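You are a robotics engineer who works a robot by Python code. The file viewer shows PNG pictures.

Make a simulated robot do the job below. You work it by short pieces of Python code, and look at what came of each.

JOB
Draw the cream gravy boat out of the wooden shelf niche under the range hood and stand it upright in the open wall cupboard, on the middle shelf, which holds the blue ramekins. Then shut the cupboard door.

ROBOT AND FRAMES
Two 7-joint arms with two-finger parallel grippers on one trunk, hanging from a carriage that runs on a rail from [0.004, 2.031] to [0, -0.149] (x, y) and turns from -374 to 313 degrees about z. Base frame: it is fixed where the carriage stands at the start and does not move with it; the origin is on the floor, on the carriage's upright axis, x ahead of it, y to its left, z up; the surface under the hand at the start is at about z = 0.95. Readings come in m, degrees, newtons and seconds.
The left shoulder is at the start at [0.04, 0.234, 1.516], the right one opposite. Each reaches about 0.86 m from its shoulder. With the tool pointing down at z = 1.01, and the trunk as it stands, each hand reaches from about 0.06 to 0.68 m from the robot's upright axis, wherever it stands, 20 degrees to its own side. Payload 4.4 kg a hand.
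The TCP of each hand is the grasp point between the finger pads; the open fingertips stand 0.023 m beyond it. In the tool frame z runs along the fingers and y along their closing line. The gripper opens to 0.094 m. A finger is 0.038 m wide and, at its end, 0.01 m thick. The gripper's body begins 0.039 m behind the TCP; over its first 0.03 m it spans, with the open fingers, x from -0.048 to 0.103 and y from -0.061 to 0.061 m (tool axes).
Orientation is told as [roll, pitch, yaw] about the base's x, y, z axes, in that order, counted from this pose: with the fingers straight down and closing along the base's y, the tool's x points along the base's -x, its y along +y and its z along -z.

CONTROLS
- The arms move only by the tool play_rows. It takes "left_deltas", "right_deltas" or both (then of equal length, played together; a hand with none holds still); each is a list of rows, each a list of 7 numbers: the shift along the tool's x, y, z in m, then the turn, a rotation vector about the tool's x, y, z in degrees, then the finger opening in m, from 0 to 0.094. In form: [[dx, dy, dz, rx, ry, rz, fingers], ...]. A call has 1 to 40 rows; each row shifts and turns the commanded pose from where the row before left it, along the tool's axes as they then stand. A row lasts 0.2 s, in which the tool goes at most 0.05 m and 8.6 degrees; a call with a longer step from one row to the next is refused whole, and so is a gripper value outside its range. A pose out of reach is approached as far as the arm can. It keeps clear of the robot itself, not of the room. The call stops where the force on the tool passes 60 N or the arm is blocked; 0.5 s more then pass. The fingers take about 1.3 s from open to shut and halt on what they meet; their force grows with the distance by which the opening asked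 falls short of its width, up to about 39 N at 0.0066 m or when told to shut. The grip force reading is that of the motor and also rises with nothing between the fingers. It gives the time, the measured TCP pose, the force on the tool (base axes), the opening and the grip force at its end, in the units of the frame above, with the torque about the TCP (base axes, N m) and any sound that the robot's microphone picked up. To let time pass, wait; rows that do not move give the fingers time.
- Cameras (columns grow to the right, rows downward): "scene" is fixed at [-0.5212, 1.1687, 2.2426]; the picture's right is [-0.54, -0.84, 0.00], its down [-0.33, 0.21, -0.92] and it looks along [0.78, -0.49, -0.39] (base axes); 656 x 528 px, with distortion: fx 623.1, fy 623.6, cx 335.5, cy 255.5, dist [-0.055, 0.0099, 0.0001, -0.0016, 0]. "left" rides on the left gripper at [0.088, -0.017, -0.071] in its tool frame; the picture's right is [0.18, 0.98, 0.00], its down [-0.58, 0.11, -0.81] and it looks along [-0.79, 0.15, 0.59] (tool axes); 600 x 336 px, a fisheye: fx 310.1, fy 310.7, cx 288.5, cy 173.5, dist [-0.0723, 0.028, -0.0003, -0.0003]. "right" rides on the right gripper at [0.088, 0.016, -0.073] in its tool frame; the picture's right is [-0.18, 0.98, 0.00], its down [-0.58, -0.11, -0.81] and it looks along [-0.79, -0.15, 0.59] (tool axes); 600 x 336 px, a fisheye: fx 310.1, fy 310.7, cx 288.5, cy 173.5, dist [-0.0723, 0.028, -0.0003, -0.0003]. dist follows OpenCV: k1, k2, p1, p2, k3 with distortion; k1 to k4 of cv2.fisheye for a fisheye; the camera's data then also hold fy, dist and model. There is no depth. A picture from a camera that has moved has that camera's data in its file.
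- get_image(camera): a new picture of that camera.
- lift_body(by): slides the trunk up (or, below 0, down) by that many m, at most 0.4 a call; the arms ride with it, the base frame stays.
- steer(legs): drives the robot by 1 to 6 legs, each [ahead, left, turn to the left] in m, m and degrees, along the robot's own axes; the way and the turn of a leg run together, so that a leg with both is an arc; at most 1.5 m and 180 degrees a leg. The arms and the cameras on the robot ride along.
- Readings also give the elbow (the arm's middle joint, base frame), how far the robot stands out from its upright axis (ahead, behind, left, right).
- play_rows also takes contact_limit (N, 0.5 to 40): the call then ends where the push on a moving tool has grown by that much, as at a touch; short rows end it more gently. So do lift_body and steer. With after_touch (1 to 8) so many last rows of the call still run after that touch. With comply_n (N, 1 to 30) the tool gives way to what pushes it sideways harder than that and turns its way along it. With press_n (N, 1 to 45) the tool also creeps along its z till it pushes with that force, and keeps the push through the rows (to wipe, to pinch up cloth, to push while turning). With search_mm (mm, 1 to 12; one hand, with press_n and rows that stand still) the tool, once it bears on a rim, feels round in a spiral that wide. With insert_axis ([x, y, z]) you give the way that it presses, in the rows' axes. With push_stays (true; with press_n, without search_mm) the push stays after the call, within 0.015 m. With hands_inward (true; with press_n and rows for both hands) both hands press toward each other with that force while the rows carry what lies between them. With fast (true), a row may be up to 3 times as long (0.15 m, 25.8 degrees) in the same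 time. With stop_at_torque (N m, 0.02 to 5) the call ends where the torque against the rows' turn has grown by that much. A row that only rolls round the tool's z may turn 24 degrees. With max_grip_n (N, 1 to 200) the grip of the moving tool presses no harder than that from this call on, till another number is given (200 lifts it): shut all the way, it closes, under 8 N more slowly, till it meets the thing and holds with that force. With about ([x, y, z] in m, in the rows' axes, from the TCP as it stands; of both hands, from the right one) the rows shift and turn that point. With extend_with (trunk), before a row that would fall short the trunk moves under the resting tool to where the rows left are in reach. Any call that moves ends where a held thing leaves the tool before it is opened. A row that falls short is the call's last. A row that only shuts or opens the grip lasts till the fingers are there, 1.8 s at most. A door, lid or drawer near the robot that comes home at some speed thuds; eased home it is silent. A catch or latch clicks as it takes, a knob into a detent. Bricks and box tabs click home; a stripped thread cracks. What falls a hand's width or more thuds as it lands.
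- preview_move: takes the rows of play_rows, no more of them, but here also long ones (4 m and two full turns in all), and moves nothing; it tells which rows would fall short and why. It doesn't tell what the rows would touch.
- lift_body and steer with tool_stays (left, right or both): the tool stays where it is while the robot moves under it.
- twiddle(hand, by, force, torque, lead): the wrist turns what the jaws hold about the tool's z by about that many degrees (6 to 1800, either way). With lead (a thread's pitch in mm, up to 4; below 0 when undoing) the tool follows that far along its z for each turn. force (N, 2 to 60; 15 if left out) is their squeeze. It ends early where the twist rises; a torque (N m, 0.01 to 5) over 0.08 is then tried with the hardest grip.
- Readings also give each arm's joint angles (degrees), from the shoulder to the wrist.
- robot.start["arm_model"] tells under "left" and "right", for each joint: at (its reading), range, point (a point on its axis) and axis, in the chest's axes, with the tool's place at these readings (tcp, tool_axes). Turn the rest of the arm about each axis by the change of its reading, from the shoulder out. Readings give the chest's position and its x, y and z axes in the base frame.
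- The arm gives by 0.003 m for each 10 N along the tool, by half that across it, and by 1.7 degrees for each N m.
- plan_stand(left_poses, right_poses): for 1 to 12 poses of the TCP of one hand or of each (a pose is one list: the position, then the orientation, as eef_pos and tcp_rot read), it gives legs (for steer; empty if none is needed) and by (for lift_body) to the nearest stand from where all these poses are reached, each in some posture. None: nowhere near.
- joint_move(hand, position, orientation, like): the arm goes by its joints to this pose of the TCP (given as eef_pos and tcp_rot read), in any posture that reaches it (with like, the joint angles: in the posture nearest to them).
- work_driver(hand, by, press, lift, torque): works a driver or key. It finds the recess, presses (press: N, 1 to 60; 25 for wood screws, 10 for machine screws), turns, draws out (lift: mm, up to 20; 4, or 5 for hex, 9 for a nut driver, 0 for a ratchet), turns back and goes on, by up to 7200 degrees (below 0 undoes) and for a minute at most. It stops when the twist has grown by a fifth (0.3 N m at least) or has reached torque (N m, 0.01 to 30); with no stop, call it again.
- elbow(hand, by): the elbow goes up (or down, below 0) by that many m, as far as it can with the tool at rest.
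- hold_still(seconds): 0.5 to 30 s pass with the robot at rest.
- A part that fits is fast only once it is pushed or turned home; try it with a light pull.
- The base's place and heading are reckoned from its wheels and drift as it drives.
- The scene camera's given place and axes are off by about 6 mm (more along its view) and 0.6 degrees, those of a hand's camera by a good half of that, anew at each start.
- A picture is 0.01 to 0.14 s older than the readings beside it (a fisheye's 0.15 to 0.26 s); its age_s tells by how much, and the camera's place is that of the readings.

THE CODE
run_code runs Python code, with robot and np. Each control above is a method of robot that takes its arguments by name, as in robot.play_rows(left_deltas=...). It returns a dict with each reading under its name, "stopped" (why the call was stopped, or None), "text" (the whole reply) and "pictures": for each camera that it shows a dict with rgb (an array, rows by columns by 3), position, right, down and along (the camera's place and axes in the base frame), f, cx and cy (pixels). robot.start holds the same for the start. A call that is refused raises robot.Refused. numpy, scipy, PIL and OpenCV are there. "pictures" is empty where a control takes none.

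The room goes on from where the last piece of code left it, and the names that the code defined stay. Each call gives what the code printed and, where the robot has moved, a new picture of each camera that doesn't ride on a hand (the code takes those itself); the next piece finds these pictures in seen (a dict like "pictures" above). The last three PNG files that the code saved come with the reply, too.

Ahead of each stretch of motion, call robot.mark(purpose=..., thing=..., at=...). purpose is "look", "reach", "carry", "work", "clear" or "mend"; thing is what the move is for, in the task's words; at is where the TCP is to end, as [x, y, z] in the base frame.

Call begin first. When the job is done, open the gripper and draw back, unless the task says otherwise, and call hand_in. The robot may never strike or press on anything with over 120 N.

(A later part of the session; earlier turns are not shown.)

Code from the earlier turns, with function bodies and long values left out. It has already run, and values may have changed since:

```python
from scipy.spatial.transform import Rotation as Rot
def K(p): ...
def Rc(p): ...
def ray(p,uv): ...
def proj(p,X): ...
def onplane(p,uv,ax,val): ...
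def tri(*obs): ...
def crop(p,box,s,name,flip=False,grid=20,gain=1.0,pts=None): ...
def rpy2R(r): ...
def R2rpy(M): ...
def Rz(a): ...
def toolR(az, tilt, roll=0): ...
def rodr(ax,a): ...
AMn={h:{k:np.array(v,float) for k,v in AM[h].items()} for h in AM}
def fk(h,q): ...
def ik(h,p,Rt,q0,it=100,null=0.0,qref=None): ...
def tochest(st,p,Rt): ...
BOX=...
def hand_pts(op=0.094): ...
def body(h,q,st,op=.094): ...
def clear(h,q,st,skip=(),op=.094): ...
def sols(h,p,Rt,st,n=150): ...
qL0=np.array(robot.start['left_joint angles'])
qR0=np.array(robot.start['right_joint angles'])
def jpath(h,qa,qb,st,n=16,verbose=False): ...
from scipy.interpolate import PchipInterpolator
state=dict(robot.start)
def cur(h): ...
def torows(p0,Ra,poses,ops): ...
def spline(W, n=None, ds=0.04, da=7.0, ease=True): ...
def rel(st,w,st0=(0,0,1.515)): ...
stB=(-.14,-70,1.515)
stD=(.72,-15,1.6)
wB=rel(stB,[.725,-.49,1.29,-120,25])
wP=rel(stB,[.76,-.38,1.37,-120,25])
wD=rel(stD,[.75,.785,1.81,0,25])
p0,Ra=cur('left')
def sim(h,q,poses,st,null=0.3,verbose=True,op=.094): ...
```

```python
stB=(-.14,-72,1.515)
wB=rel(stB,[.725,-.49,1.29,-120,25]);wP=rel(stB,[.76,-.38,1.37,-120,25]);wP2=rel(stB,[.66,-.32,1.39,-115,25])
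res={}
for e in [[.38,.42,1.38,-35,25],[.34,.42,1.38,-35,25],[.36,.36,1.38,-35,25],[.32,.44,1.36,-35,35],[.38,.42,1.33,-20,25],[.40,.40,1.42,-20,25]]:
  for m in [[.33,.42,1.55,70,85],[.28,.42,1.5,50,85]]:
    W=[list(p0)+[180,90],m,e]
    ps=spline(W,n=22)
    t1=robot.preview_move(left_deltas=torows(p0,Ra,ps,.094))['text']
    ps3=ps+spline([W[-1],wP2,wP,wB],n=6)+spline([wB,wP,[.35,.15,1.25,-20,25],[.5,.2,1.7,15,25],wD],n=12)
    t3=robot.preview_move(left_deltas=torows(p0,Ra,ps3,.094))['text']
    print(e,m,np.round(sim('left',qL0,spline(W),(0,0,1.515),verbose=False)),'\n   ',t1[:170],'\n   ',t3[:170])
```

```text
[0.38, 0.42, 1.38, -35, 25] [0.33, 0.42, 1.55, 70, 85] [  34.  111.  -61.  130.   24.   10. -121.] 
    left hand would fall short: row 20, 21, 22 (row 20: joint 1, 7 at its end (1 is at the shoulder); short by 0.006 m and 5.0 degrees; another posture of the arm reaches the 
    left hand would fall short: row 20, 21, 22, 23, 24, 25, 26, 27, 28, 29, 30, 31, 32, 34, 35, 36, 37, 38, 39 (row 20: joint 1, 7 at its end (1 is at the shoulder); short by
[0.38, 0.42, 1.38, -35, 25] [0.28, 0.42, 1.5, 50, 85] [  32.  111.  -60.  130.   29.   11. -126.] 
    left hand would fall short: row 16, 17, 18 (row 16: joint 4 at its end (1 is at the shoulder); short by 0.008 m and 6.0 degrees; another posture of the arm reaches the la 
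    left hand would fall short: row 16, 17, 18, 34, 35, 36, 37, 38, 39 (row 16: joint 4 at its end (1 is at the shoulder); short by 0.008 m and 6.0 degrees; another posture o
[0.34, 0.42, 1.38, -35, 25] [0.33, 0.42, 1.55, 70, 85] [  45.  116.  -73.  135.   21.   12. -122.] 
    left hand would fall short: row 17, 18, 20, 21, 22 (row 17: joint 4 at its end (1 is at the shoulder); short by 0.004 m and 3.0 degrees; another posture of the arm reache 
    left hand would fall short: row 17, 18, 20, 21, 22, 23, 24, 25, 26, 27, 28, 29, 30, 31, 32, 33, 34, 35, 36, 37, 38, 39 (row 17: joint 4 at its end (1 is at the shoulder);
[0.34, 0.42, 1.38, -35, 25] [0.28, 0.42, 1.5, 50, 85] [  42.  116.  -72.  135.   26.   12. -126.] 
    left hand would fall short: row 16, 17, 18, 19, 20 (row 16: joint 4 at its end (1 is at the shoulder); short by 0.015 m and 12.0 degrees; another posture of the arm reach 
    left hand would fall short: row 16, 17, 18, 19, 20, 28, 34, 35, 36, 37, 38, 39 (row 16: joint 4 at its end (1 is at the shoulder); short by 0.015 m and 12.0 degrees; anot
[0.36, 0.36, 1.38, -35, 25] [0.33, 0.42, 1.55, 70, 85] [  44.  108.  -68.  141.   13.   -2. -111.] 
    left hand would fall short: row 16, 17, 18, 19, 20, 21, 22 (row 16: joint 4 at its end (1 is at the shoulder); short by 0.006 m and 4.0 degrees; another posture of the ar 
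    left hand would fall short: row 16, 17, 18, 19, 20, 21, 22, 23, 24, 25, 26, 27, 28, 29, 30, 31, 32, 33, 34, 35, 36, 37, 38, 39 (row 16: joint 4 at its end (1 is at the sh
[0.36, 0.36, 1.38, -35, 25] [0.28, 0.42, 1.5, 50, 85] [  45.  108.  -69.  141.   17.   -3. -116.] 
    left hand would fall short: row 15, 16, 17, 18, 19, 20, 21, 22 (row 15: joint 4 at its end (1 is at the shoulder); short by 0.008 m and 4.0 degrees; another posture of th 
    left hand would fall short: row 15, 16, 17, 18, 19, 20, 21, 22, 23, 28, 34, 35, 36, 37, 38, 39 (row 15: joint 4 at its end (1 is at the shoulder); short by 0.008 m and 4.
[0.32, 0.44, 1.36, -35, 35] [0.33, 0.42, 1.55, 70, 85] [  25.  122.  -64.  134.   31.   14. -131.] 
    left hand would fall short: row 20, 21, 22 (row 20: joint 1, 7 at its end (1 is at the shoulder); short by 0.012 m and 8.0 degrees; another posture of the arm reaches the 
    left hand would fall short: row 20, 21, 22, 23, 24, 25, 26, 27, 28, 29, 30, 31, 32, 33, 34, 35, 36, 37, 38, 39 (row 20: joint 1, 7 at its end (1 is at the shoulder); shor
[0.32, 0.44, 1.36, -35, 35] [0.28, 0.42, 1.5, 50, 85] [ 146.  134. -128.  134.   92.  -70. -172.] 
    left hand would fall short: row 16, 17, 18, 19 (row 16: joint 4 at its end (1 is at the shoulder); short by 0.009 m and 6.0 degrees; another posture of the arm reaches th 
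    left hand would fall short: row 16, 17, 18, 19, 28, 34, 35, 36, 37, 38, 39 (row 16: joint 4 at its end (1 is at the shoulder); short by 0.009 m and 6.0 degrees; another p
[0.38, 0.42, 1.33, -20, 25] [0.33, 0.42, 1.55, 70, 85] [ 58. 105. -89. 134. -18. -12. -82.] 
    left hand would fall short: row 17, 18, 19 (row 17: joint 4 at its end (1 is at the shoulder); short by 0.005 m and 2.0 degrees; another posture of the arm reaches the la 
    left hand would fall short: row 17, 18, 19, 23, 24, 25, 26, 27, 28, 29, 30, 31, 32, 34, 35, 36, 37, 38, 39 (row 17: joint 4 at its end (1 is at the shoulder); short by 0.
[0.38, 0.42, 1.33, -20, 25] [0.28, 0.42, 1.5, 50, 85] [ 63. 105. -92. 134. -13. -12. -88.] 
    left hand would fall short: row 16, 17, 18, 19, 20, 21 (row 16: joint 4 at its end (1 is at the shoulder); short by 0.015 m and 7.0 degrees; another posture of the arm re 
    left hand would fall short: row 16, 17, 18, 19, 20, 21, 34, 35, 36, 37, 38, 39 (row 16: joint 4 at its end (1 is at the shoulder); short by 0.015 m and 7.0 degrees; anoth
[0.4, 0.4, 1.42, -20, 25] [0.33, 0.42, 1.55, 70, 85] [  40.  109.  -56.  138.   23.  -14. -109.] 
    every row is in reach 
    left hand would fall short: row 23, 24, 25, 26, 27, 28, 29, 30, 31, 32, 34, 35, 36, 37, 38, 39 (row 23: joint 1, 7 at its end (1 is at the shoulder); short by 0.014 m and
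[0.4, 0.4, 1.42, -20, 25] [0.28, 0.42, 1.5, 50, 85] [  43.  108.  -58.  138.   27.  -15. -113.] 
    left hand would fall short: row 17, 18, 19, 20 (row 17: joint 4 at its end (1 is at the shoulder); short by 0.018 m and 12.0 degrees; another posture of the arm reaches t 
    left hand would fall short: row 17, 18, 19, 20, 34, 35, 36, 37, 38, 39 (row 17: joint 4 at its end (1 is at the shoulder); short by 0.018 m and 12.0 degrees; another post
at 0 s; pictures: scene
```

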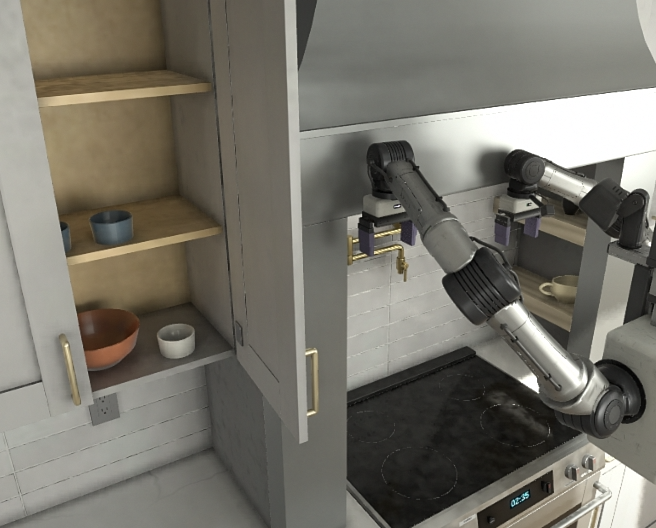

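```python
pr,Rr0=cur('right')
st0=(0,0,1.515)
WR=[list(pr)+[0,90,180],[.39,-.07,1.56,50,55,180],[.38,-.13,1.46,85,5,180]]
psR=spline(WR)
qRp=sim('right',qR0,psR,st0)
stD=(.72,-12,1.6)
hinge=np.array([.665,.69]);h0=np.array([.353,.655])
def doorW(a,off=0,z=1.55):
    v=Rz(-a)[:2,:2]@(h0-hinge)+hinge;return [v[0],v[1],z,90-a+off,0,180]
DW=[rel(stD,doorW(a)) for a in range(0,91,10)]
psD=spline([WR[-1]]+DW,n=18)
sim('right',qRp,psD,st0)
print(robot.preview_move(right_deltas=torows(pr,Rr0,spline(WR,n=15)+psD,.094))['text'])
for e in [[.40,.28,1.52,30,75],[.36,.30,1.55,45,85],[.42,.2,1.55,0,65]]:
    W=[list(p0)+[180,90],[.385,.40,1.69,140,90],e]
    q1=sim('left',qL0,spline(W),st0,verbose=False)
    print(e,np.round(q1))
    for t in [[.38,.42,1.38,-35,25],[.40,.40,1.36,-20,25],[.42,.42,1.36,-30,25]]:
        q2,er=ik('left',*tochest(st0,t[:3],toolR(*t[3:])),[-20,45,25,115,-70,50,-60])
        print('   start stand',t,np.round(q2),jpath('left',q1,q2,st0),'at B',clear('left',q2,stB),min(clear('left',q2,(-.14*s,-72*s,1.515)) for s in np.linspace(0,1,15)))
    for t in [[.74,-.32,1.39,-120,25],[.70,-.28,1.39,-110,25]]:
        q2,er=ik('left',*tochest(stB,t[:3],toolR(*t[3:])),[0,55,25,80,-70,70,-70])
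        print('   B stand',t,np.round(q2),jpath('left',q1,q2,stB),min(clear('left',q1,(-.14*s,-72*s,1.515)) for s in np.linspace(0,1,15)))
```

```text
0 [0.44 0.02 1.69] [ 126.   10.  -83.   78.  122. -108.   73.] 0.0 [ 0.34 -0.27  1.74] (0.008, 'hood', 'fore')
3 [ 0.42 -0.01  1.65] [127.  20. -87.  98. 118. -96.  63.] 0.0 [ 0.33 -0.33  1.73] (0.054, 'hood', 'fore')
6 [ 0.4  -0.04  1.6 ] [122.  31. -84. 116. 108. -84.  55.] 0.0 [ 0.32 -0.4   1.7 ] (0.104, 'hood', 'fore')
9 [ 0.39 -0.07  1.56] [113.  42. -80. 130.  96. -71.  44.] 0.0 [ 0.31 -0.46  1.64] (0.128, 'pilR', 'upper')
12 [ 0.38 -0.09  1.52] [ 98.  54. -76. 138.  88. -54.  28.] 0.0 [ 0.28 -0.52  1.56] (0.158, 'pilR', 'fore')
15 [ 0.38 -0.11  1.49] [ 81.  64. -72. 139.  96. -32.  -1.] 0.0 [ 0.23 -0.56  1.49] (0.182, 'pilR', 'fore')
18 [ 0.38 -0.13  1.46] [ 52.  65. -53. 135. 127. -28. -46.] 0.0 [ 0.2  -0.56  1.42] (0.173, 'pilR', 'fore')
19 [ 0.38 -0.13  1.46] [ 46.  63. -46. 134. 128. -30. -48.] 0.0 [ 0.19 -0.56  1.4 ] (0.172, 'pilR', 'fore')
0 [ 0.38 -0.12  1.46] [ 43.  59. -42. 133. 126. -34. -46.] 0.0 [ 0.2  -0.54  1.38] (0.171, 'pilR', 'fore')
3 [ 0.36 -0.02  1.46] [ 44.  36. -44. 128. 116. -43. -40.] 0.0 [ 0.28 -0.44  1.3 ] (0.167, 'pilR', 'fore')
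6 [0.34 0.09 1.46] [ 48.  21. -57. 133.  56. -35.   9.] 0.0 [ 0.32 -0.34  1.29] (0.167, 'pilR', 'upper')
9 [0.36 0.21 1.46] [ 41.  -5. -61. 122.  10. -54.  27.] 0.0 [ 0.29 -0.17  1.24] (0.219, 'counter', 'upper')
12 [0.42 0.32 1.46] [ 49. -21. -68.  96. -20. -60.  50.] 0.0 [ 0.3  -0.07  1.3 ] (0.149, 'pilL', 'hand')
15 [0.52 0.39 1.46] [ 79. -23. -87.  57. -12. -71.  87.] 0.157 [ 0.37 -0.06  1.45] (0.148, 'pilL', 'hand')
17 [0.56 0.41 1.46] [ 82. -23. -89.  45.  -9. -72.  90.] 0.259 [ 0.37 -0.06  1.47] (0.174, 'faucet', 'hand')
right hand would fall short: row 29, 30, 31, 32, 33 (row 29: the arm would meet the robot's body; short by 0.029 m and 5.0 degrees; no clear posture reaches the last pose from here; with extend_with the robot looks for a place from which the rows are in reach)
[0.4, 0.28, 1.52, 30, 75] [-26. 128.  43. 129. 108. -77. -89.]
   start stand [0.38, 0.42, 1.38, -35, 25] [-37.  58.  44. 130. -85.  47. -25.] ((0.024, 'pilL', 'hand', np.float64(0.5)), np.float64(0.143), 0) at B (0.067, 'pilR', 'hand') (0.067, 'pilR', 'hand')
   start stand [0.4, 0.4, 1.36, -20, 25] [ -30.   57.   32.  136. -119.   44.    7.] ((0.032, 'pilL', 'hand', np.float64(0.38)), np.float64(0.135), 0) at B (0.055, 'pilR', 'hand') (0.055, 'pilR', 'hand')
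   start stand [0.42, 0.42, 1.36, -30, 25] [-30.  62.  32. 127. -95.  40. -16.] ((0.009, 'pilL', 'hand', np.float64(0.5)), np.float64(0.155), 0) at B (0.033, 'pilR', 'hand') (0.033, 'pilR', 'hand')
   B stand [0.74, -0.32, 1.39, -120, 25] [ -9.  64.  39.  77. -60.  87. -68.] ((0.0, 'pilR', 'hand', np.float64(0.12)), np.float64(0.307), 0) (0.006, 'hood', 'upper')
   B stand [0.7, -0.28, 1.39, -110, 25] [-26.  55.  56.  95. -66.  79. -56.] ((0.0, 'pilR', 'hand', np.float64(0.12)), np.float64(0.269), 0) (0.006, 'hood', 'upper')
[0.36, 0.3, 1.55, 45, 85] [-17. 124.  40. 127. 122. -85. -82.]
   start stand [0.38, 0.42, 1.38, -35, 25] [-37.  58.  44. 130. -85.  47. -25.] ((0.012, 'pilL', 'hand', np.float64(0.44)), np.float64(0.165), 0) at B (0.067, 'pilR', 'hand') (0.067, 'pilR', 'hand')
   start stand [0.4, 0.4, 1.36, -20, 25] [ -30.   57.   32.  136. -119.   44.    7.] ((0.021, 'pilL', 'hand', np.float64(0.44)), np.float64(0.16), 0) at B (0.055, 'pilR', 'hand') (0.055, 'pilR', 'hand')
   start stand [0.42, 0.42, 1.36, -30, 25] [-30.  62.  32. 127. -95.  40. -16.] ((0.009, 'pilL', 'hand', np.float64(0.44)), np.float64(0.177), 0) at B (0.033, 'pilR', 'hand') (0.033, 'pilR', 'hand')
   B stand [0.74, -0.32, 1.39, -120, 25] [ -9.  64.  39.  77. -60.  87. -68.] ((0.0, 'pilR', 'hand', np.float64(0.12)), np.float64(0.312), 0) (0.009, 'hood', 'upper')
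   B stand [0.7, -0.28, 1.39, -110, 25] [-26.  55.  56.  95. -66.  79. -56.] ((0.0, 'pilR', 'hand', np.float64(0.12)), np.float64(0.275), 0) (0.009, 'hood', 'upper')
[0.42, 0.2, 1.55, 0, 65] [ -32.  134.   56.  129.  103.  -70. -107.]
   start stand [0.38, 0.42, 1.38, -35, 25] [-37.  58.  44. 130. -85.  47. -25.] ((0.047, 'hood', 'hand', np.float64(0.31)), np.float64(0.155), 0) at B (0.067, 'pilR', 'hand') (0.067, 'pilR', 'hand')
   start stand [0.4, 0.4, 1.36, -20, 25] [ -30.   57.   32.  136. -119.   44.    7.] ((0.054, 'hood', 'hand', np.float64(0.31)), np.float64(0.143), 0) at B (0.055, 'pilR', 'hand') (0.055, 'pilR', 'hand')
   start stand [0.42, 0.42, 1.36, -30, 25] [-30.  62.  32. 127. -95.  40. -16.] ((0.042, 'pilL', 'hand', np.float64(1.0)), np.float64(0.166), 0) at B (0.033, 'pilR', 'hand') (0.033, 'pilR', 'hand')
   B stand [0.74, -0.32, 1.39, -120, 25] [ -9.  64.  39.  77. -60.  87. -68.] ((0.0, 'pilR', 'hand', np.float64(0.19)), np.float64(0.32), 0) (-0.008, 'hood', 'upper')
   B stand [0.7, -0.28, 1.39, -110, 25] [-26.  55.  56.  95. -66.  79. -56.] ((0.0, 'pilR', 'hand', np.float64(0.25)), np.float64(0.281), 0) (-0.008, 'hood', 'upper')
at 0 s; pictures: scene
```

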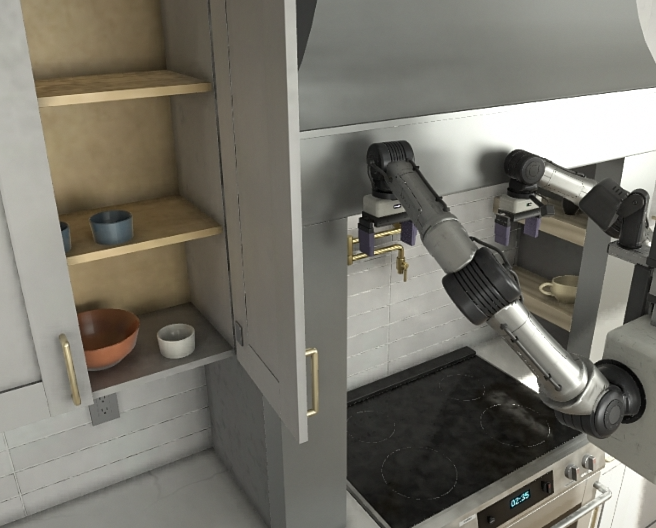

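```python
stM=(-.14,-15,1.515)
for e in [[.42,.34,1.47,20,70],[.44,.36,1.43,0,60],[.42,.36,1.50,40,80]]:
    W=[list(p0)+[180,90],[.385,.40,1.67,135,90],e]
    q1=sim('left',qL0,spline(W),st0,verbose=False)
    print(e,np.round(q1),clear('left',q1,st0),robot.preview_move(left_deltas=torows(p0,Ra,spline(W),.094))['text'])
    for t in [[.36,.48,1.36,-35,25],[.38,.52,1.36,-40,25],[.40,.56,1.37,-45,25]]:
      for seed in ([-5,55,10,105,-80,60,-60],[10,55,-10,105,-80,60,-60]):
        q2,er=ik('left',*tochest(st0,t[:3],toolR(*t[3:])),seed)
        print('   M stand',t,np.round(q2),jpath('left',q1,q2,stM),'turn',min(clear('left',q2,(-.14,-15-57*s,1.515)) for s in np.linspace(0,1,15)),np.round(rel(st0,t,stB),2))
```

```text
[0.42, 0.34, 1.47, 20, 70] [ -23.  121.   30.  130.   94.  -69. -103.] (0.063, 'pilL', 'hand') every row is in reach
   M stand [0.36, 0.48, 1.36, -35, 25] [-34.  50.  49. 122. -77.  58. -39.] ((0.1, 'hood', 'hand', np.float64(0.44)), np.float64(0.141), 0) turn (0.107, 'pilR', 'hand') [   0.57   -0.33    1.36 -107.     25.  ]
   M stand [0.36, 0.48, 1.36, -35, 25] [-40.  53.  50. 122. -74.  52. -40.] ((0.113, 'hood', 'hand', np.float64(0.38)), np.float64(0.132), np.float64(0.0)) turn (0.107, 'pilR', 'hand') [   0.57   -0.33    1.36 -107.     25.  ]
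   M stand [0.38, 0.52, 1.36, -40, 25] [-29.  54.  46. 111. -69.  64. -49.] ((0.082, 'hood', 'hand', np.float64(0.44)), np.float64(0.172), 0) turn (0.082, 'pilL', 'fore') [   0.61   -0.34    1.36 -112.     25.  ]
   M stand [0.38, 0.52, 1.36, -40, 25] [-34.  57.  47. 111. -65.  59. -51.] ((0.082, 'pilL', 'fore', np.float64(1.0)), np.float64(0.162), 0) turn (0.082, 'pilL', 'fore') [   0.61   -0.34    1.36 -112.     25.  ]
   M stand [0.4, 0.56, 1.37, -45, 25] [-22.  60.  42.  98. -63.  71. -58.] ((0.025, 'pilL', 'fore', np.float64(1.0)), np.float64(0.208), 0) turn (0.025, 'pilL', 'fore') [   0.66   -0.35    1.37 -117.     25.  ]
   M stand [0.4, 0.56, 1.37, -45, 25] [-28.  63.  43.  98. -58.  67. -60.] ((0.025, 'pilL', 'fore', np.float64(1.0)), np.float64(0.199), 0) turn (0.025, 'pilL', 'fore') [   0.66   -0.35    1.37 -117.     25.  ]
[0.44, 0.36, 1.43, 0, 60] [ -21.  114.   20.  132.   79.  -55. -120.] (0.062, 'pilL', 'hand') every row is in reach
   M stand [0.36, 0.48, 1.36, -35, 25] [-34.  50.  49. 122. -77.  58. -39.] ((0.139, 'pilL', 'fore', np.float64(1.0)), np.float64(0.125), 0) turn (0.107, 'pilR', 'hand') [   0.57   -0.33    1.36 -107.     25.  ]
   M stand [0.36, 0.48, 1.36, -35, 25] [-40.  53.  50. 122. -74.  52. -40.] ((0.139, 'pilL', 'fore', np.float64(1.0)), np.float64(0.114), 0) turn (0.107, 'pilR', 'hand') [   0.57   -0.33    1.36 -107.     25.  ]
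   M stand [0.38, 0.52, 1.36, -40, 25] [-29.  54.  46. 111. -69.  64. -49.] ((0.082, 'pilL', 'fore', np.float64(1.0)), np.float64(0.149), 0) turn (0.082, 'pilL', 'fore') [   0.61   -0.34    1.36 -112.     25.  ]
   M stand [0.38, 0.52, 1.36, -40, 25] [-34.  57.  47. 111. -65.  59. -51.] ((0.082, 'pilL', 'fore', np.float64(1.0)), np.float64(0.138), 0) turn (0.082, 'pilL', 'fore') [   0.61   -0.34    1.36 -112.     25.  ]
   M stand [0.4, 0.56, 1.37, -45, 25] [-22.  60.  42.  98. -63.  71. -58.] ((0.025, 'pilL', 'fore', np.float64(1.0)), np.float64(0.181), 0) turn (0.025, 'pilL', 'fore') [   0.66   -0.35    1.37 -117.     25.  ]
   M stand [0.4, 0.56, 1.37, -45, 25] [-28.  63.  43.  98. -58.  67. -60.] ((0.025, 'pilL', 'fore', np.float64(1.0)), np.float64(0.171), 0) turn (0.025, 'pilL', 'fore') [   0.66   -0.35    1.37 -117.     25.  ]
[0.42, 0.36, 1.5, 40, 80] [-22. 122.  31. 121. 108. -79. -95.] (0.054, 'pilL', 'hand') every row is in reach
   M stand [0.36, 0.48, 1.36, -35, 25] [-34.  50.  49. 122. -77.  58. -39.] ((0.095, 'hood', 'hand', np.float64(0.44)), np.float64(0.145), 0) turn (0.107, 'pilR', 'hand') [   0.57   -0.33    1.36 -107.     25.  ]
   M stand [0.36, 0.48, 1.36, -35, 25] [-40.  53.  50. 122. -74.  52. -40.] ((0.102, 'hood', 'fore', np.float64(0.06)), np.float64(0.139), np.float64(0.0)) turn (0.107, 'pilR', 'hand') [   0.57   -0.33    1.36 -107.     25.  ]
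   M stand [0.38, 0.52, 1.36, -40, 25] [-29.  54.  46. 111. -69.  64. -49.] ((0.074, 'hood', 'hand', np.float64(0.44)), np.float64(0.177), 0) turn (0.082, 'pilL', 'fore') [   0.61   -0.34    1.36 -112.     25.  ]
   M stand [0.38, 0.52, 1.36, -40, 25] [-34.  57.  47. 111. -65.  59. -51.] ((0.082, 'pilL', 'fore', np.float64(1.0)), np.float64(0.17), 0) turn (0.082, 'pilL', 'fore') [   0.61   -0.34    1.36 -112.     25.  ]
   M stand [0.4, 0.56, 1.37, -45, 25] [-22.  60.  42.  98. -63.  71. -58.] ((0.025, 'pilL', 'fore', np.float64(1.0)), np.float64(0.215), np.float64(0.0)) turn (0.025, 'pilL', 'fore') [   0.66   -0.35    1.37 -117.     25.  ]
   M stand [0.4, 0.56, 1.37, -45, 25] [-28.  63.  43.  98. -58.  67. -60.] ((0.025, 'pilL', 'fore', np.float64(1.0)), np.float64(0.207), np.float64(0.0)) turn (0.025, 'pilL', 'fore') [   0.66   -0.35    1.37 -117.     25.  ]
at 0 s; pictures: scene
```

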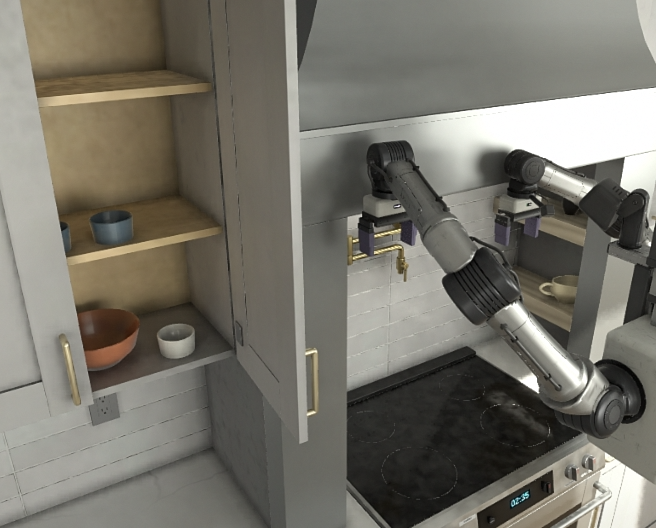

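```python
WL=[list(p0)+[180,90],[.375,.38,1.68,135,90],[.375,.33,1.55,75,83],[.44,.33,1.42,0,60]]
psL=spline(WL,da=7.5)
WR=[list(pr)+[0,90,180],[.385,-.04,1.60,30,70,180],[.37,-.11,1.44,85,5,180]]
psR=spline(WR,n=len(psL))
print(len(psL))
sim('left',qL0,psL,st0);sim('right',qR0,psR,st0)
rl=torows(p0,Ra,psL,.094);rr=torows(pr,Rr0,psR,.094)
print(np.linalg.norm(np.array(rl)[:,3:6],axis=1).max(),np.linalg.norm(np.array(rr)[:,3:6],axis=1).max())
print(robot.preview_move(left_deltas=rl,right_deltas=rr)['text'])
```

```text
27
0 [0.42 0.44 1.77] [ -12.  137.   33.   73.  133. -113.    9.] 0.0 [0.13 0.48 1.79] (0.033, 'hood', 'hand')
3 [0.39 0.41 1.73] [  -8.  131.   34.   89.  133. -108.    0.] 0.0 [0.1  0.5  1.77] (0.043, 'hood', 'hand')
6 [0.38 0.38 1.68] [  -7.  127.   34.  102.  133. -103.  -14.] 0.0 [0.09 0.52 1.75] (0.053, 'hood', 'hand')
9 [0.38 0.36 1.63] [-10. 126.  35. 110. 130. -97. -29.] 0.0 [0.11 0.53 1.74] (0.074, 'hood', 'fore')
12 [0.38 0.34 1.58] [-14. 125.  36. 118. 126. -92. -45.] 0.0 [0.12 0.53 1.73] (0.085, 'pilL', 'hand')
15 [0.38 0.33 1.54] [-17. 124.  36. 124. 118. -87. -61.] 0.0 [0.13 0.53 1.72] (0.092, 'pilL', 'hand')
18 [0.39 0.33 1.5 ] [-20. 123.  34. 129. 107. -80. -77.] 0.0 [0.14 0.54 1.71] (0.103, 'pilL', 'hand')
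21 [0.4  0.33 1.46] [-24. 122.  31. 133.  94. -72. -92.] 0.0 [0.15 0.54 1.7 ] (0.081, 'pilL', 'hand')
24 [0.43 0.33 1.43] [ -27.  119.   27.  134.   79.  -60. -107.] 0.0 [0.15 0.56 1.67] (0.084, 'pilL', 'hand')
26 [0.44 0.33 1.42] [ -27.  118.   24.  134.   75.  -54. -112.] 0.0 [0.15 0.56 1.67] (0.092, 'pilL', 'hand')
0 [0.44 0.02 1.7 ] [ 126.   10.  -83.   78.  122. -109.   74.] 0.0 [ 0.34 -0.27  1.74] (0.008, 'hood', 'fore')
3 [ 0.42 -0.01  1.66] [128.  18. -87.  96. 121. -97.  68.] 0.0 [ 0.33 -0.32  1.74] (0.055, 'hood', 'fore')
6 [ 0.39 -0.03  1.62] [126.  26. -86. 112. 114. -89.  64.] 0.0 [ 0.32 -0.37  1.72] (0.102, 'hood', 'fore')
9 [ 0.38 -0.05  1.58] [121.  33. -84. 124. 103. -81.  59.] 0.0 [ 0.32 -0.41  1.69] (0.131, 'pilR', 'upper')
12 [ 0.38 -0.07  1.55] [114.  41. -81. 134.  93. -72.  52.] 0.0 [ 0.32 -0.46  1.64] (0.126, 'pilR', 'upper')
15 [ 0.37 -0.08  1.52] [103.  50. -79. 140.  83. -61.  42.] 0.0 [ 0.3  -0.5   1.58] (0.142, 'pilR', 'upper')
18 [ 0.37 -0.09  1.49] [ 91.  58. -76. 143.  78. -46.  29.] 0.0 [ 0.27 -0.53  1.53] (0.171, 'pilR', 'fore')
21 [ 0.37 -0.1   1.47] [ 79.  64. -75. 142.  85. -29.   6.] 0.0 [ 0.23 -0.56  1.49] (0.188, 'pilR', 'fore')
24 [ 0.37 -0.11  1.45] [ 60.  64. -65. 138. 117. -21. -37.] 0.0 [ 0.21 -0.56  1.43] (0.184, 'pilR', 'fore')
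26 [ 0.37 -0.11  1.44] [ 46.  61. -52. 136. 123. -26. -46.] 0.0 [ 0.2  -0.55  1.39] (0.184, 'pilR', 'fore')
7.364280713426787 4.867819450527392
every row is in reach
at 0 s; pictures: scene
```

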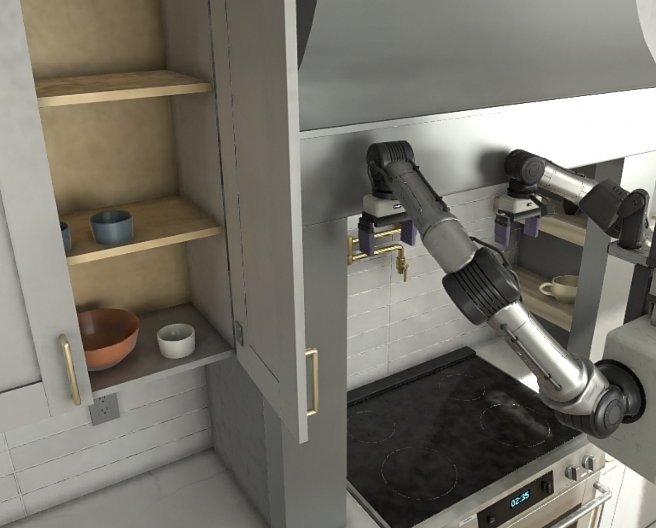

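```python
WR=[list(pr)+[0,90,180],[.395,-.015,1.60,30,70,180],[.395,-.05,1.44,80,5,180]]
psR=spline(WR,n=len(psL));rr=torows(pr,Rr0,psR,.094)
pv=robot.preview_move(left_deltas=rl,right_deltas=rr)['text'];print(pv)
def upd(r,show=True):
    global state
    state=r
    if show:print(r['text'])
    return r
if pv.startswith('every'):
    robot.mark(purpose='reach',thing='cream gravy boat',at=[.44,.33,1.42])
    upd(robot.play_rows(left_deltas=rl,right_deltas=rr))
def snap(c,name=None,flip=False,s=2,gain=1.0):
    p=robot.get_image(camera=c)['pictures'][c]
    if name:crop(p,(0,0,p['rgb'].shape[1],p['rgb'].shape[0]),s,name,flip=flip,grid=50,gain=gain)
    return p
L1=snap('left','a.png');R1=snap('right','b.png',True)
```

```text
every row is in reach
clock: 5.9
left_eef_pos: [0.4405, 0.3314, 1.4185]
left_tcp_rot: [-0.1, 30.1, 179.7]
left_ft_force: [-0.2, -0.1, 0.8]
left_ft_torque: [-0.03, -0.02, -0.01]
left_opening: 0.0939
left_grasp_force: 0.1
left_joint angles: [-39.0, 110.6, 40.1, 133.4, 73.7, -63.2, -115.5]
left_elbow: [0.1543, 0.5795, 1.6191]
right_eef_pos: [0.3956, -0.0501, 1.44]
right_tcp_rot: [1.6, -84.7, 78.2]
right_ft_force: [-0.2, 0.5, 0.8]
right_ft_torque: [0.0, -0.02, 0.0]
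right_opening: 0.0939
right_grasp_force: 0.1
right_joint angles: [83.6, 54.8, -94.9, 134.1, 74.6, -0.6, 5.8]
right_elbow: [0.2824, -0.5243, 1.4841]
left joints allow a turn about the tool's z of: [60.0, -290.0]
right joints allow a turn about the tool's z of: [250.0, -360.0]
trunk travel left (down, up): [-0.653, 0.117]
robot x, y, heading: [-0.0003, 0.0013, 0.2]
stands out: [0.502, 0.094, 0.657, 0.591]
chest position: [-0.0009, 0.0, 1.5153]
chest axes: [[1.0, 0.0, -0.0002], [0.0, 1.0, 0.0001], [0.0002, -0.0001, 1.0]]
at 6 s; pictures: scene, a.png, b.png
```

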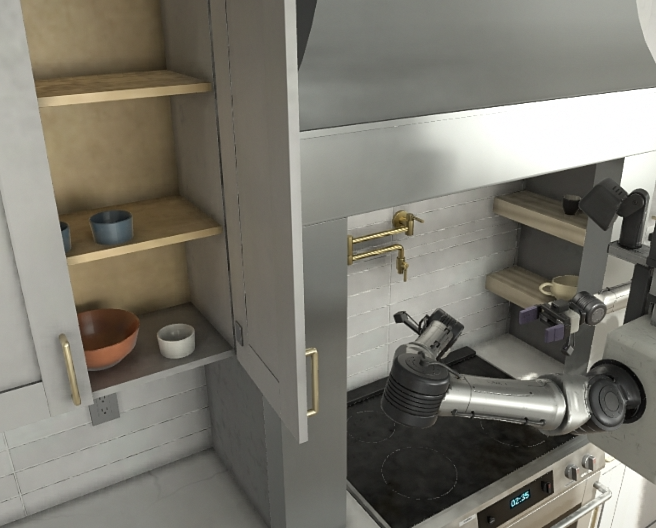

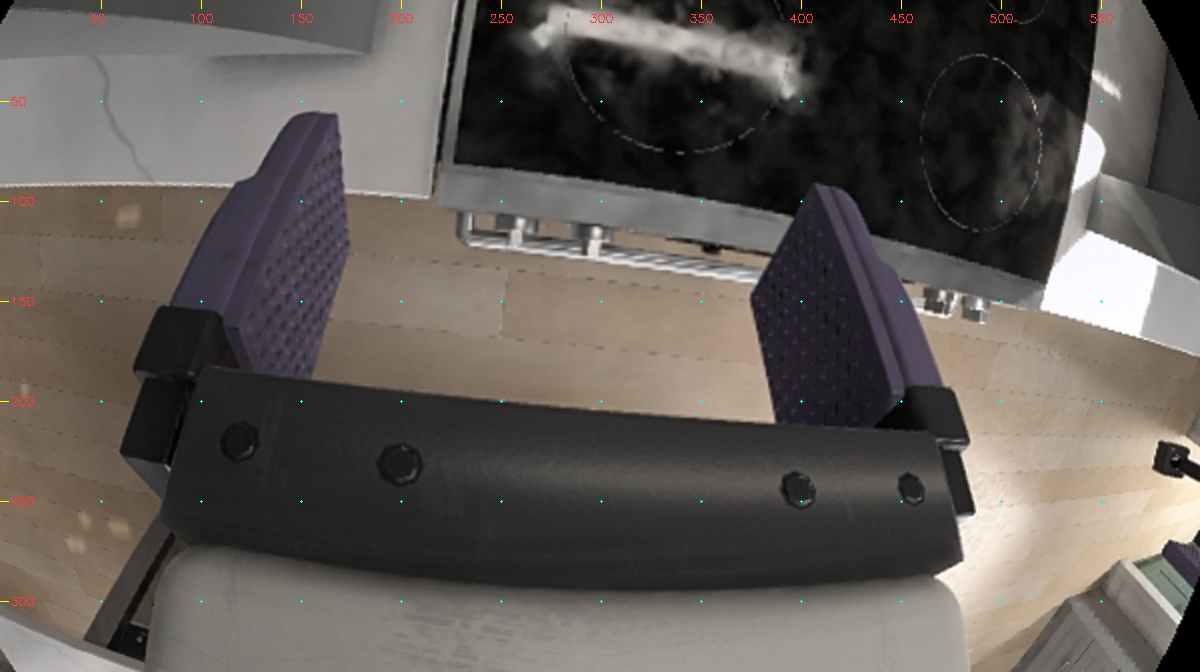

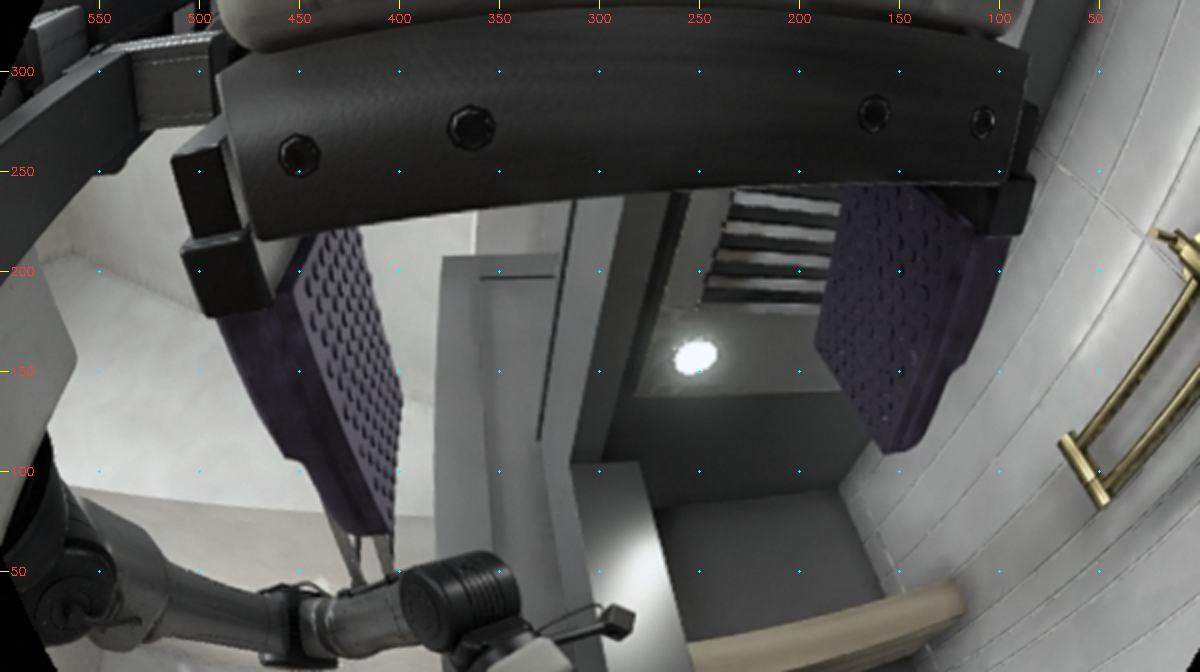

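```python
for uv in [(560,280),(537,298),(510,335),(595,310),(50,320),(85,265),(597,210)]:
    print(uv,[np.round(onplane(L1,uv,2,z),2) for z in (0,0.5,0.9)])
print('counter edge',onplane(L1,(100,92),2,.95),'pillar',onplane(L1,(186,26),2,.95),onplane(L1,(545,112),2,.95))
crop(L1,(460,180,600,336),6,'a.png',grid=20)
qL=np.array(state['left_joint angles']);qR=np.array(state['right_joint angles'])
for st in [(0,0,1.515),(-.14,-15,1.515),(-.14,-25,1.515)]:
  for t in [[.38,.40,1.33,-30,25],[.37,.50,1.37,-38,25]]:
    q2,er=ik('left',*tochest(st0,t[:3],toolR(*t[3:])),[0,45,10,105,-90,60,-50])
    print(st,t,np.round(q2),jpath('left',qL,q2,st))
```

```text
(560, 280) [array([-1.36, -4.  ,  0.  ]), array([-0.76, -2.58,  0.5 ]), array([-0.28, -1.44,  0.9 ])]
(537, 298) [array([-1.61, -3.56,  0.  ]), array([-0.93, -2.28,  0.5 ]), array([-0.38, -1.26,  0.9 ])]
(510, 335) [array([-2.39, -3.6 ,  0.  ]), array([-1.45, -2.31,  0.5 ]), array([-0.7 , -1.27,  0.9 ])]
(595, 310) [array([-3.16, -8.66,  0.  ]), array([-1.97, -5.71,  0.5 ]), array([-1.01, -3.35,  0.9 ])]
(50, 320) [array([-2.09,  2.3 ,  0.  ]), array([-1.25,  1.66,  0.5 ]), array([-0.57,  1.15,  0.9 ])]
(85, 265) [array([-1.09,  1.51,  0.  ]), array([-0.58,  1.13,  0.5 ]), array([-0.16,  0.83,  0.9 ])]
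(597, 210) [array([-0.23, -3.97,  0.  ]), array([ 0.  , -2.55,  0.5 ]), array([ 0.19, -1.42,  0.9 ])]
counter edge [0.3706 0.6682 0.95  ] pillar [0.5068 0.489  0.95  ] [ 0.5147 -0.4658  0.95  ]
(0, 0, 1.515) [0.38, 0.4, 1.33, -30, 25] [ -26.   45.   34.  133. -101.   53.  -21.] ((0.034, 'pilL', 'hand', np.float64(0.31)), np.float64(0.121), 0)
(0, 0, 1.515) [0.37, 0.5, 1.37, -38, 25] [-25.  49.  48. 117. -76.  68. -41.] ((0.014, 'pilL', 'hand', np.float64(0.31)), np.float64(0.182), 0)
(-0.14, -15, 1.515) [0.38, 0.4, 1.33, -30, 25] [ -26.   45.   34.  133. -101.   53.  -21.] ((0.156, 'hood', 'hand', np.float64(0.38)), np.float64(0.121), 0)
(-0.14, -15, 1.515) [0.37, 0.5, 1.37, -38, 25] [-25.  49.  48. 117. -76.  68. -41.] ((0.109, 'pilL', 'fore', np.float64(1.0)), np.float64(0.182), 0)
(-0.14, -25, 1.515) [0.38, 0.4, 1.33, -30, 25] [ -26.   45.   34.  133. -101.   53.  -21.] ((0.132, 'pilL', 'upper', np.float64(0.12)), np.float64(0.121), 0)
(-0.14, -25, 1.515) [0.37, 0.5, 1.37, -38, 25] [-25.  49.  48. 117. -76.  68. -41.] ((0.112, 'hood', 'hand', np.float64(0.44)), np.float64(0.182), 0)
at 6 s; pictures: a.png
```

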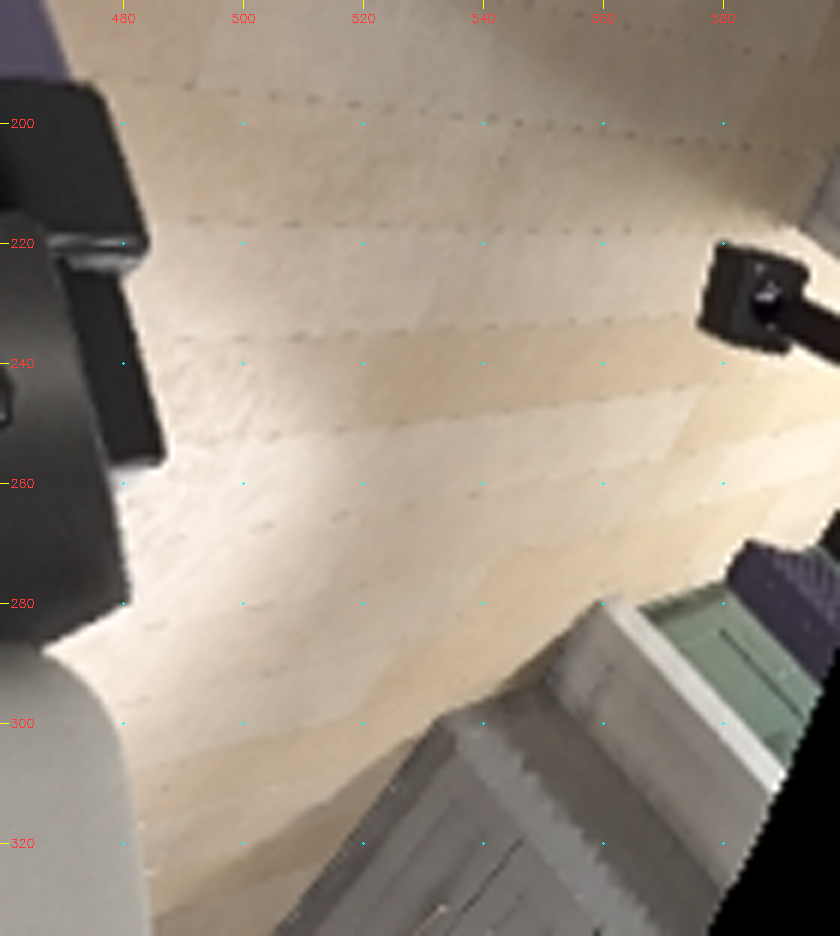

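```python
def stand():
    c=state['chest position'];a=state['chest axes'];return (c[1],float(np.degrees(np.arctan2(a[0][1],a[0][0]))),c[2])
robot.mark(purpose='reach',thing='cream gravy boat',at=[float(v) for v in rel(st0,[.44,.33,1.42,0],(-.14,-20,1.515))[:3]])
upd(robot.steer(legs=[[0.024,-0.138,-20]]))
print(stand())
```

```text
clock: 7.5
left_eef_pos: [0.5292, 0.0223, 1.4203]
left_tcp_rot: [0.0, 30.1, 159.7]
left_ft_force: [0.5, 0.5, -0.3]
left_ft_torque: [-0.01, -0.02, -0.01]
left_opening: 0.0939
left_grasp_force: 0.1
left_joint angles: [-38.9, 110.6, 40.2, 133.5, 73.8, -63.3, -115.4]
left_elbow: [0.3427, 0.3556, 1.6189]
right_eef_pos: [0.354, -0.3191, 1.4416]
right_tcp_rot: [1.7, -84.8, 58.0]
right_ft_force: [0.0, 0.2, 0.2]
right_ft_torque: [-0.05, 0.05, 0.01]
right_opening: 0.0939
right_grasp_force: 0.1
right_joint angles: [83.5, 54.8, -94.9, 134.2, 74.5, -0.5, 5.8]
right_elbow: [0.0812, -0.7206, 1.4851]
trunk travel left (down, up): [-0.653, 0.117]
robot x, y, heading: [-0.0029, -0.1349, -20.2]
stands out: [0.503, 0.094, 0.657, 0.591]
chest position: [0.0004, -0.1343, 1.5158]
chest axes: [[0.9386, -0.3451, 0.0001], [0.3451, 0.9386, 0.0001], [-0.0001, -0.0001, 1.0]]
(-0.1343, -20.187226461903247, 1.5158)
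at 8 s; pictures: scene
```

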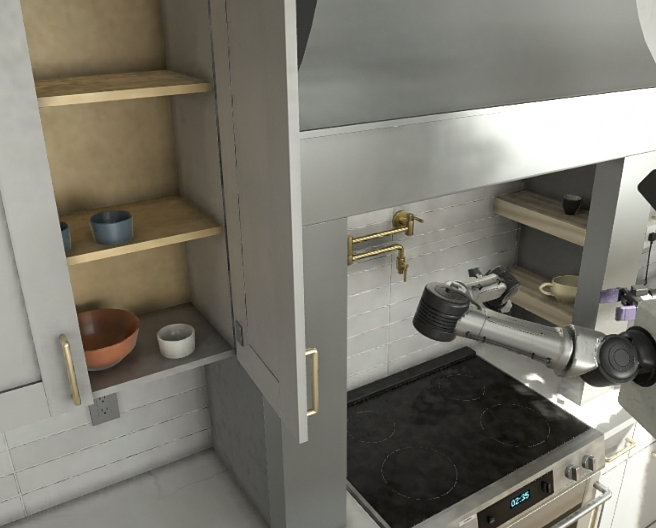

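```python
st=stand();qL=np.array(state['left_joint angles'])
t=rel(st0,[.37,.49,1.37,-36,25],st)
q2,er=ik('left',*tochest(st,t[:3],toolR(*t[3:])),[-20,46,42,120,-85,70,-38])
print(t,np.round(q2),jpath('left',qL,q2,st))
robot.mark(purpose='reach',thing='cream gravy boat',at=[float(v) for v in t[:3]])
try:
    upd(robot.joint_move(hand='left',position=[float(v) for v in t[:3]],orientation=[float(v) for v in R2rpy(toolR(*t[3:]))],like=[float(v) for v in q2]))
except robot.Refused as ex: print('refused',ex)
qL=np.array(state['left_joint angles']);qR=np.array(state['right_joint angles'])
for a in range(-20,-80,-10):print(a,clear('left',qL,(st[0],a,st[2])),clear('right',qR,(st[0],a,st[2])))
```

```text
[np.float64(0.5163644843460906), np.float64(0.19791637422920014), np.float64(1.3708000000000002), -56.18722646190325, 25] [-20.  45.  47. 119. -82.  71. -37.] ((0.103, 'hood', 'hand', np.float64(0.44)), np.float64(0.188), 0)
clock: 11.6
left_eef_pos: [0.5177, 0.1977, 1.3713]
left_tcp_rot: [-0.1, 64.8, 123.8]
left_ft_force: [0.1, -1.1, -0.4]
left_ft_torque: [0.02, 0.0, 0.0]
left_opening: 0.0939
left_grasp_force: 0.0
left_joint angles: [-38.8, 55.7, 50.2, 119.4, -71.5, 53.9, -41.8]
left_elbow: [0.1314, 0.4048, 1.3554]
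right_eef_pos: [0.3527, -0.319, 1.4397]
right_tcp_rot: [1.8, -84.7, 57.8]
right_ft_force: [-0.3, 0.1, -0.7]
right_ft_torque: [0.0, 0.0, 0.02]
right_opening: 0.0939
right_grasp_force: 0.0
right_joint angles: [83.7, 54.8, -94.9, 134.2, 74.6, -0.5, 5.9]
right_elbow: [0.083, -0.7231, 1.4857]
trunk travel left (down, up): [-0.653, 0.117]
robot x, y, heading: [-0.0029, -0.1353, -20.2]
stands out: [0.455, 0.132, 0.646, 0.591]
chest position: [-0.0002, -0.1365, 1.5146]
chest axes: [[0.9384, -0.3456, 0.0], [0.3456, 0.9384, 0.0], [0.0, 0.0, 1.0]]
-20 (0.126, 'pilL', 'fore') (0.153, 'pilR', 'hand')
-30 (0.167, 'pilL', 'fore') (0.157, 'pilR', 'hand')
-40 (0.177, 'pilL', 'fore') (0.181, 'pilR', 'hand')
-50 (0.176, 'pilL', 'upper') (0.24, 'pilR', 'hand')
-60 (0.205, 'faucet', 'fore') (0.308, 'pilR', 'hand')
-70 (0.133, 'pilR', 'hand') (0.383, 'pilR', 'hand')
at 12 s; pictures: scene
```

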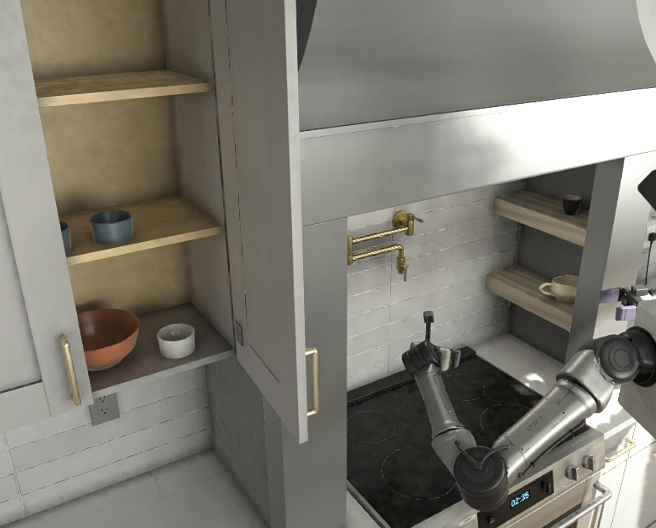

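```python
st=stand();p0,Ra=cur('left')
def azt(Rm): return [float(np.degrees(np.arctan2(Rm[1,2],Rm[0,2]))),float(np.degrees(-np.arcsin(Rm[2,2])))]
w0=list(p0)+azt(Ra)
for hd in(-62,-68,-74,-80):
  for az in(-120,-135):
    sB=(st[0],hd,st[2])
    wB=rel(sB,[.725,-.49,1.29,az,25],st);wP=rel(sB,[.76,-.40,1.38,az,25],st)
    ps=spline([w0,wP,wB],n=12)+spline([wB,wP,rel(st0,[.33,.2,1.22,-30,25],st),rel(st0,[.45,.2,1.7,0,25],st),rel(stD,[.75,.785,1.81,0,25],st)],n=28)
    print(hd,az,robot.preview_move(left_deltas=torows(p0,Ra,ps,.094))['text'][:200], np.round(sim('left',qL,ps[:12],st,verbose=False)))
```

```text
-62 -120 left hand would fall short: row 25, 26, 27, 28, 29, 30, 31, 32, 33, 34, 35, 36, 37, 38, 39, 40 (row 25: joint 4 at its end (1 is at the shoulder); short by 0.025 m and 6.0 degrees; another posture of  [ 52.  48. -34.  48. -62.  73. -81.]
-62 -135 left hand would fall short: row 25, 26, 27, 28, 29, 30, 31, 32, 33, 34, 35, 36, 37, 38, 39, 40 (row 25: joint 4 at its end (1 is at the shoulder); short by 0.022 m and 6.0 degrees; another posture of  [  69.   38.  -47.   15.  -59.   95. -102.]
-68 -120 left hand would fall short: row 25, 26, 27, 28, 29, 30, 31, 32, 33, 34, 35, 36, 37, 38, 39, 40 (row 25: joint 4 at its end (1 is at the shoulder); short by 0.023 m and 5.0 degrees; another posture of  [ 41.  57. -26.  55. -58.  71. -79.]
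-68 -135 left hand would fall short: row 25, 26, 27, 28, 29, 30, 31, 32, 33, 34, 35, 36, 37, 38, 39, 40 (row 25: joint 4 at its end (1 is at the shoulder); short by 0.018 m and 5.0 degrees; another posture of  [ 57.  52. -41.  36. -53.  89. -95.]
-74 -120 left hand would fall short: row 25, 26, 27, 28, 29, 30, 31, 32, 33, 34, 35, 36, 37, 38, 39, 40 (row 25: joint 4 at its end (1 is at the shoulder); short by 0.019 m and 2.0 degrees; another posture of  [ 25.  64. -14.  61. -54.  69. -79.]
-74 -135 left hand would fall short: row 25, 26, 27, 28, 29, 30, 31, 32, 33, 34, 35, 36, 37, 38, 39, 40 (row 25: joint 4 at its end (1 is at the shoulder); short by 0.008 m and 1.0 degrees; another posture of  [ 44.  62. -32.  44. -50.  87. -93.]
-80 -120 left hand would fall short: row 26, 27, 28, 29, 30, 31, 32, 33, 34, 35, 36, 37, 38, 39, 40 (row 26: joint 4 at its end (1 is at the shoulder); short by 0.048 m and 5.0 degrees; another posture of the  [  4.  67.   7.  65. -53.  68. -79.]
-80 -135 left hand would fall short: row 26, 27, 28, 29, 30, 31, 32, 33, 34, 35, 36, 37, 38, 39, 40 (row 26: joint 4 at its end (1 is at the shoulder); short by 0.045 m and 6.0 degrees; another posture of the  [ 26.  69. -18.  50. -44.  84. -93.]
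at 12 s; pictures: scene
```

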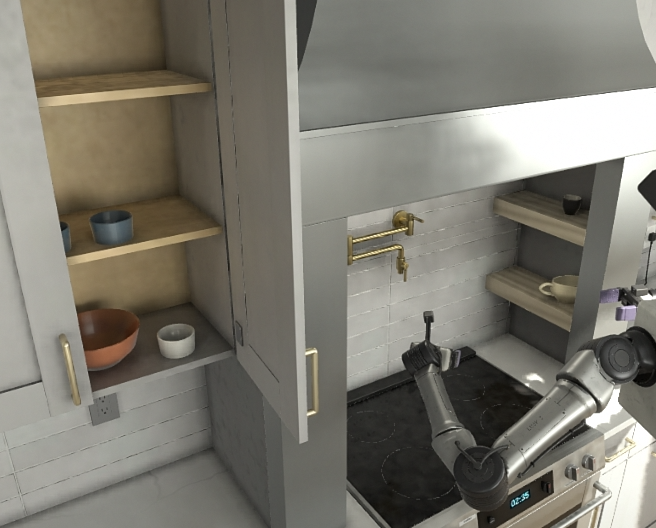

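```python
robot.mark(purpose='reach',thing='cream gravy boat',at=[float(v) for v in rel(st,w0,(st[0],-70,st[2]))[:3]])
upd(robot.steer(legs=[[0,0,-50]]))
L2=snap('left','a.png')
```

```text
clock: 14.3
left_eef_pos: [0.5871, -0.3155, 1.3702]
left_tcp_rot: [0.0, 64.9, 74.1]
left_ft_force: [-0.3, 0.2, -0.7]
left_ft_torque: [0.0, -0.02, 0.02]
left_opening: 0.0939
left_grasp_force: 0.0
left_joint angles: [-38.8, 55.7, 50.2, 119.3, -71.5, 53.9, -41.8]
left_elbow: [0.504, 0.1163, 1.3547]
right_eef_pos: [0.0872, -0.524, 1.4397]
right_tcp_rot: [1.7, -84.8, 8.1]
right_ft_force: [1.7, 0.1, -0.2]
right_ft_torque: [0.03, 0.01, 0.0]
right_opening: 0.0939
right_grasp_force: 0.0
right_joint angles: [83.7, 54.8, -94.9, 134.2, 74.6, -0.5, 5.9]
right_elbow: [-0.3984, -0.5758, 1.4862]
trunk travel left (down, up): [-0.652, 0.118]
robot x, y, heading: [0.0023, -0.1375, -70.2]
stands out: [0.455, 0.132, 0.646, 0.591]
chest position: [-0.0005, -0.1363, 1.5146]
chest axes: [[0.3407, -0.9402, 0.0], [0.9402, 0.3407, 0.0001], [-0.0001, 0.0, 1.0]]
at 14 s; pictures: scene, a.png
```

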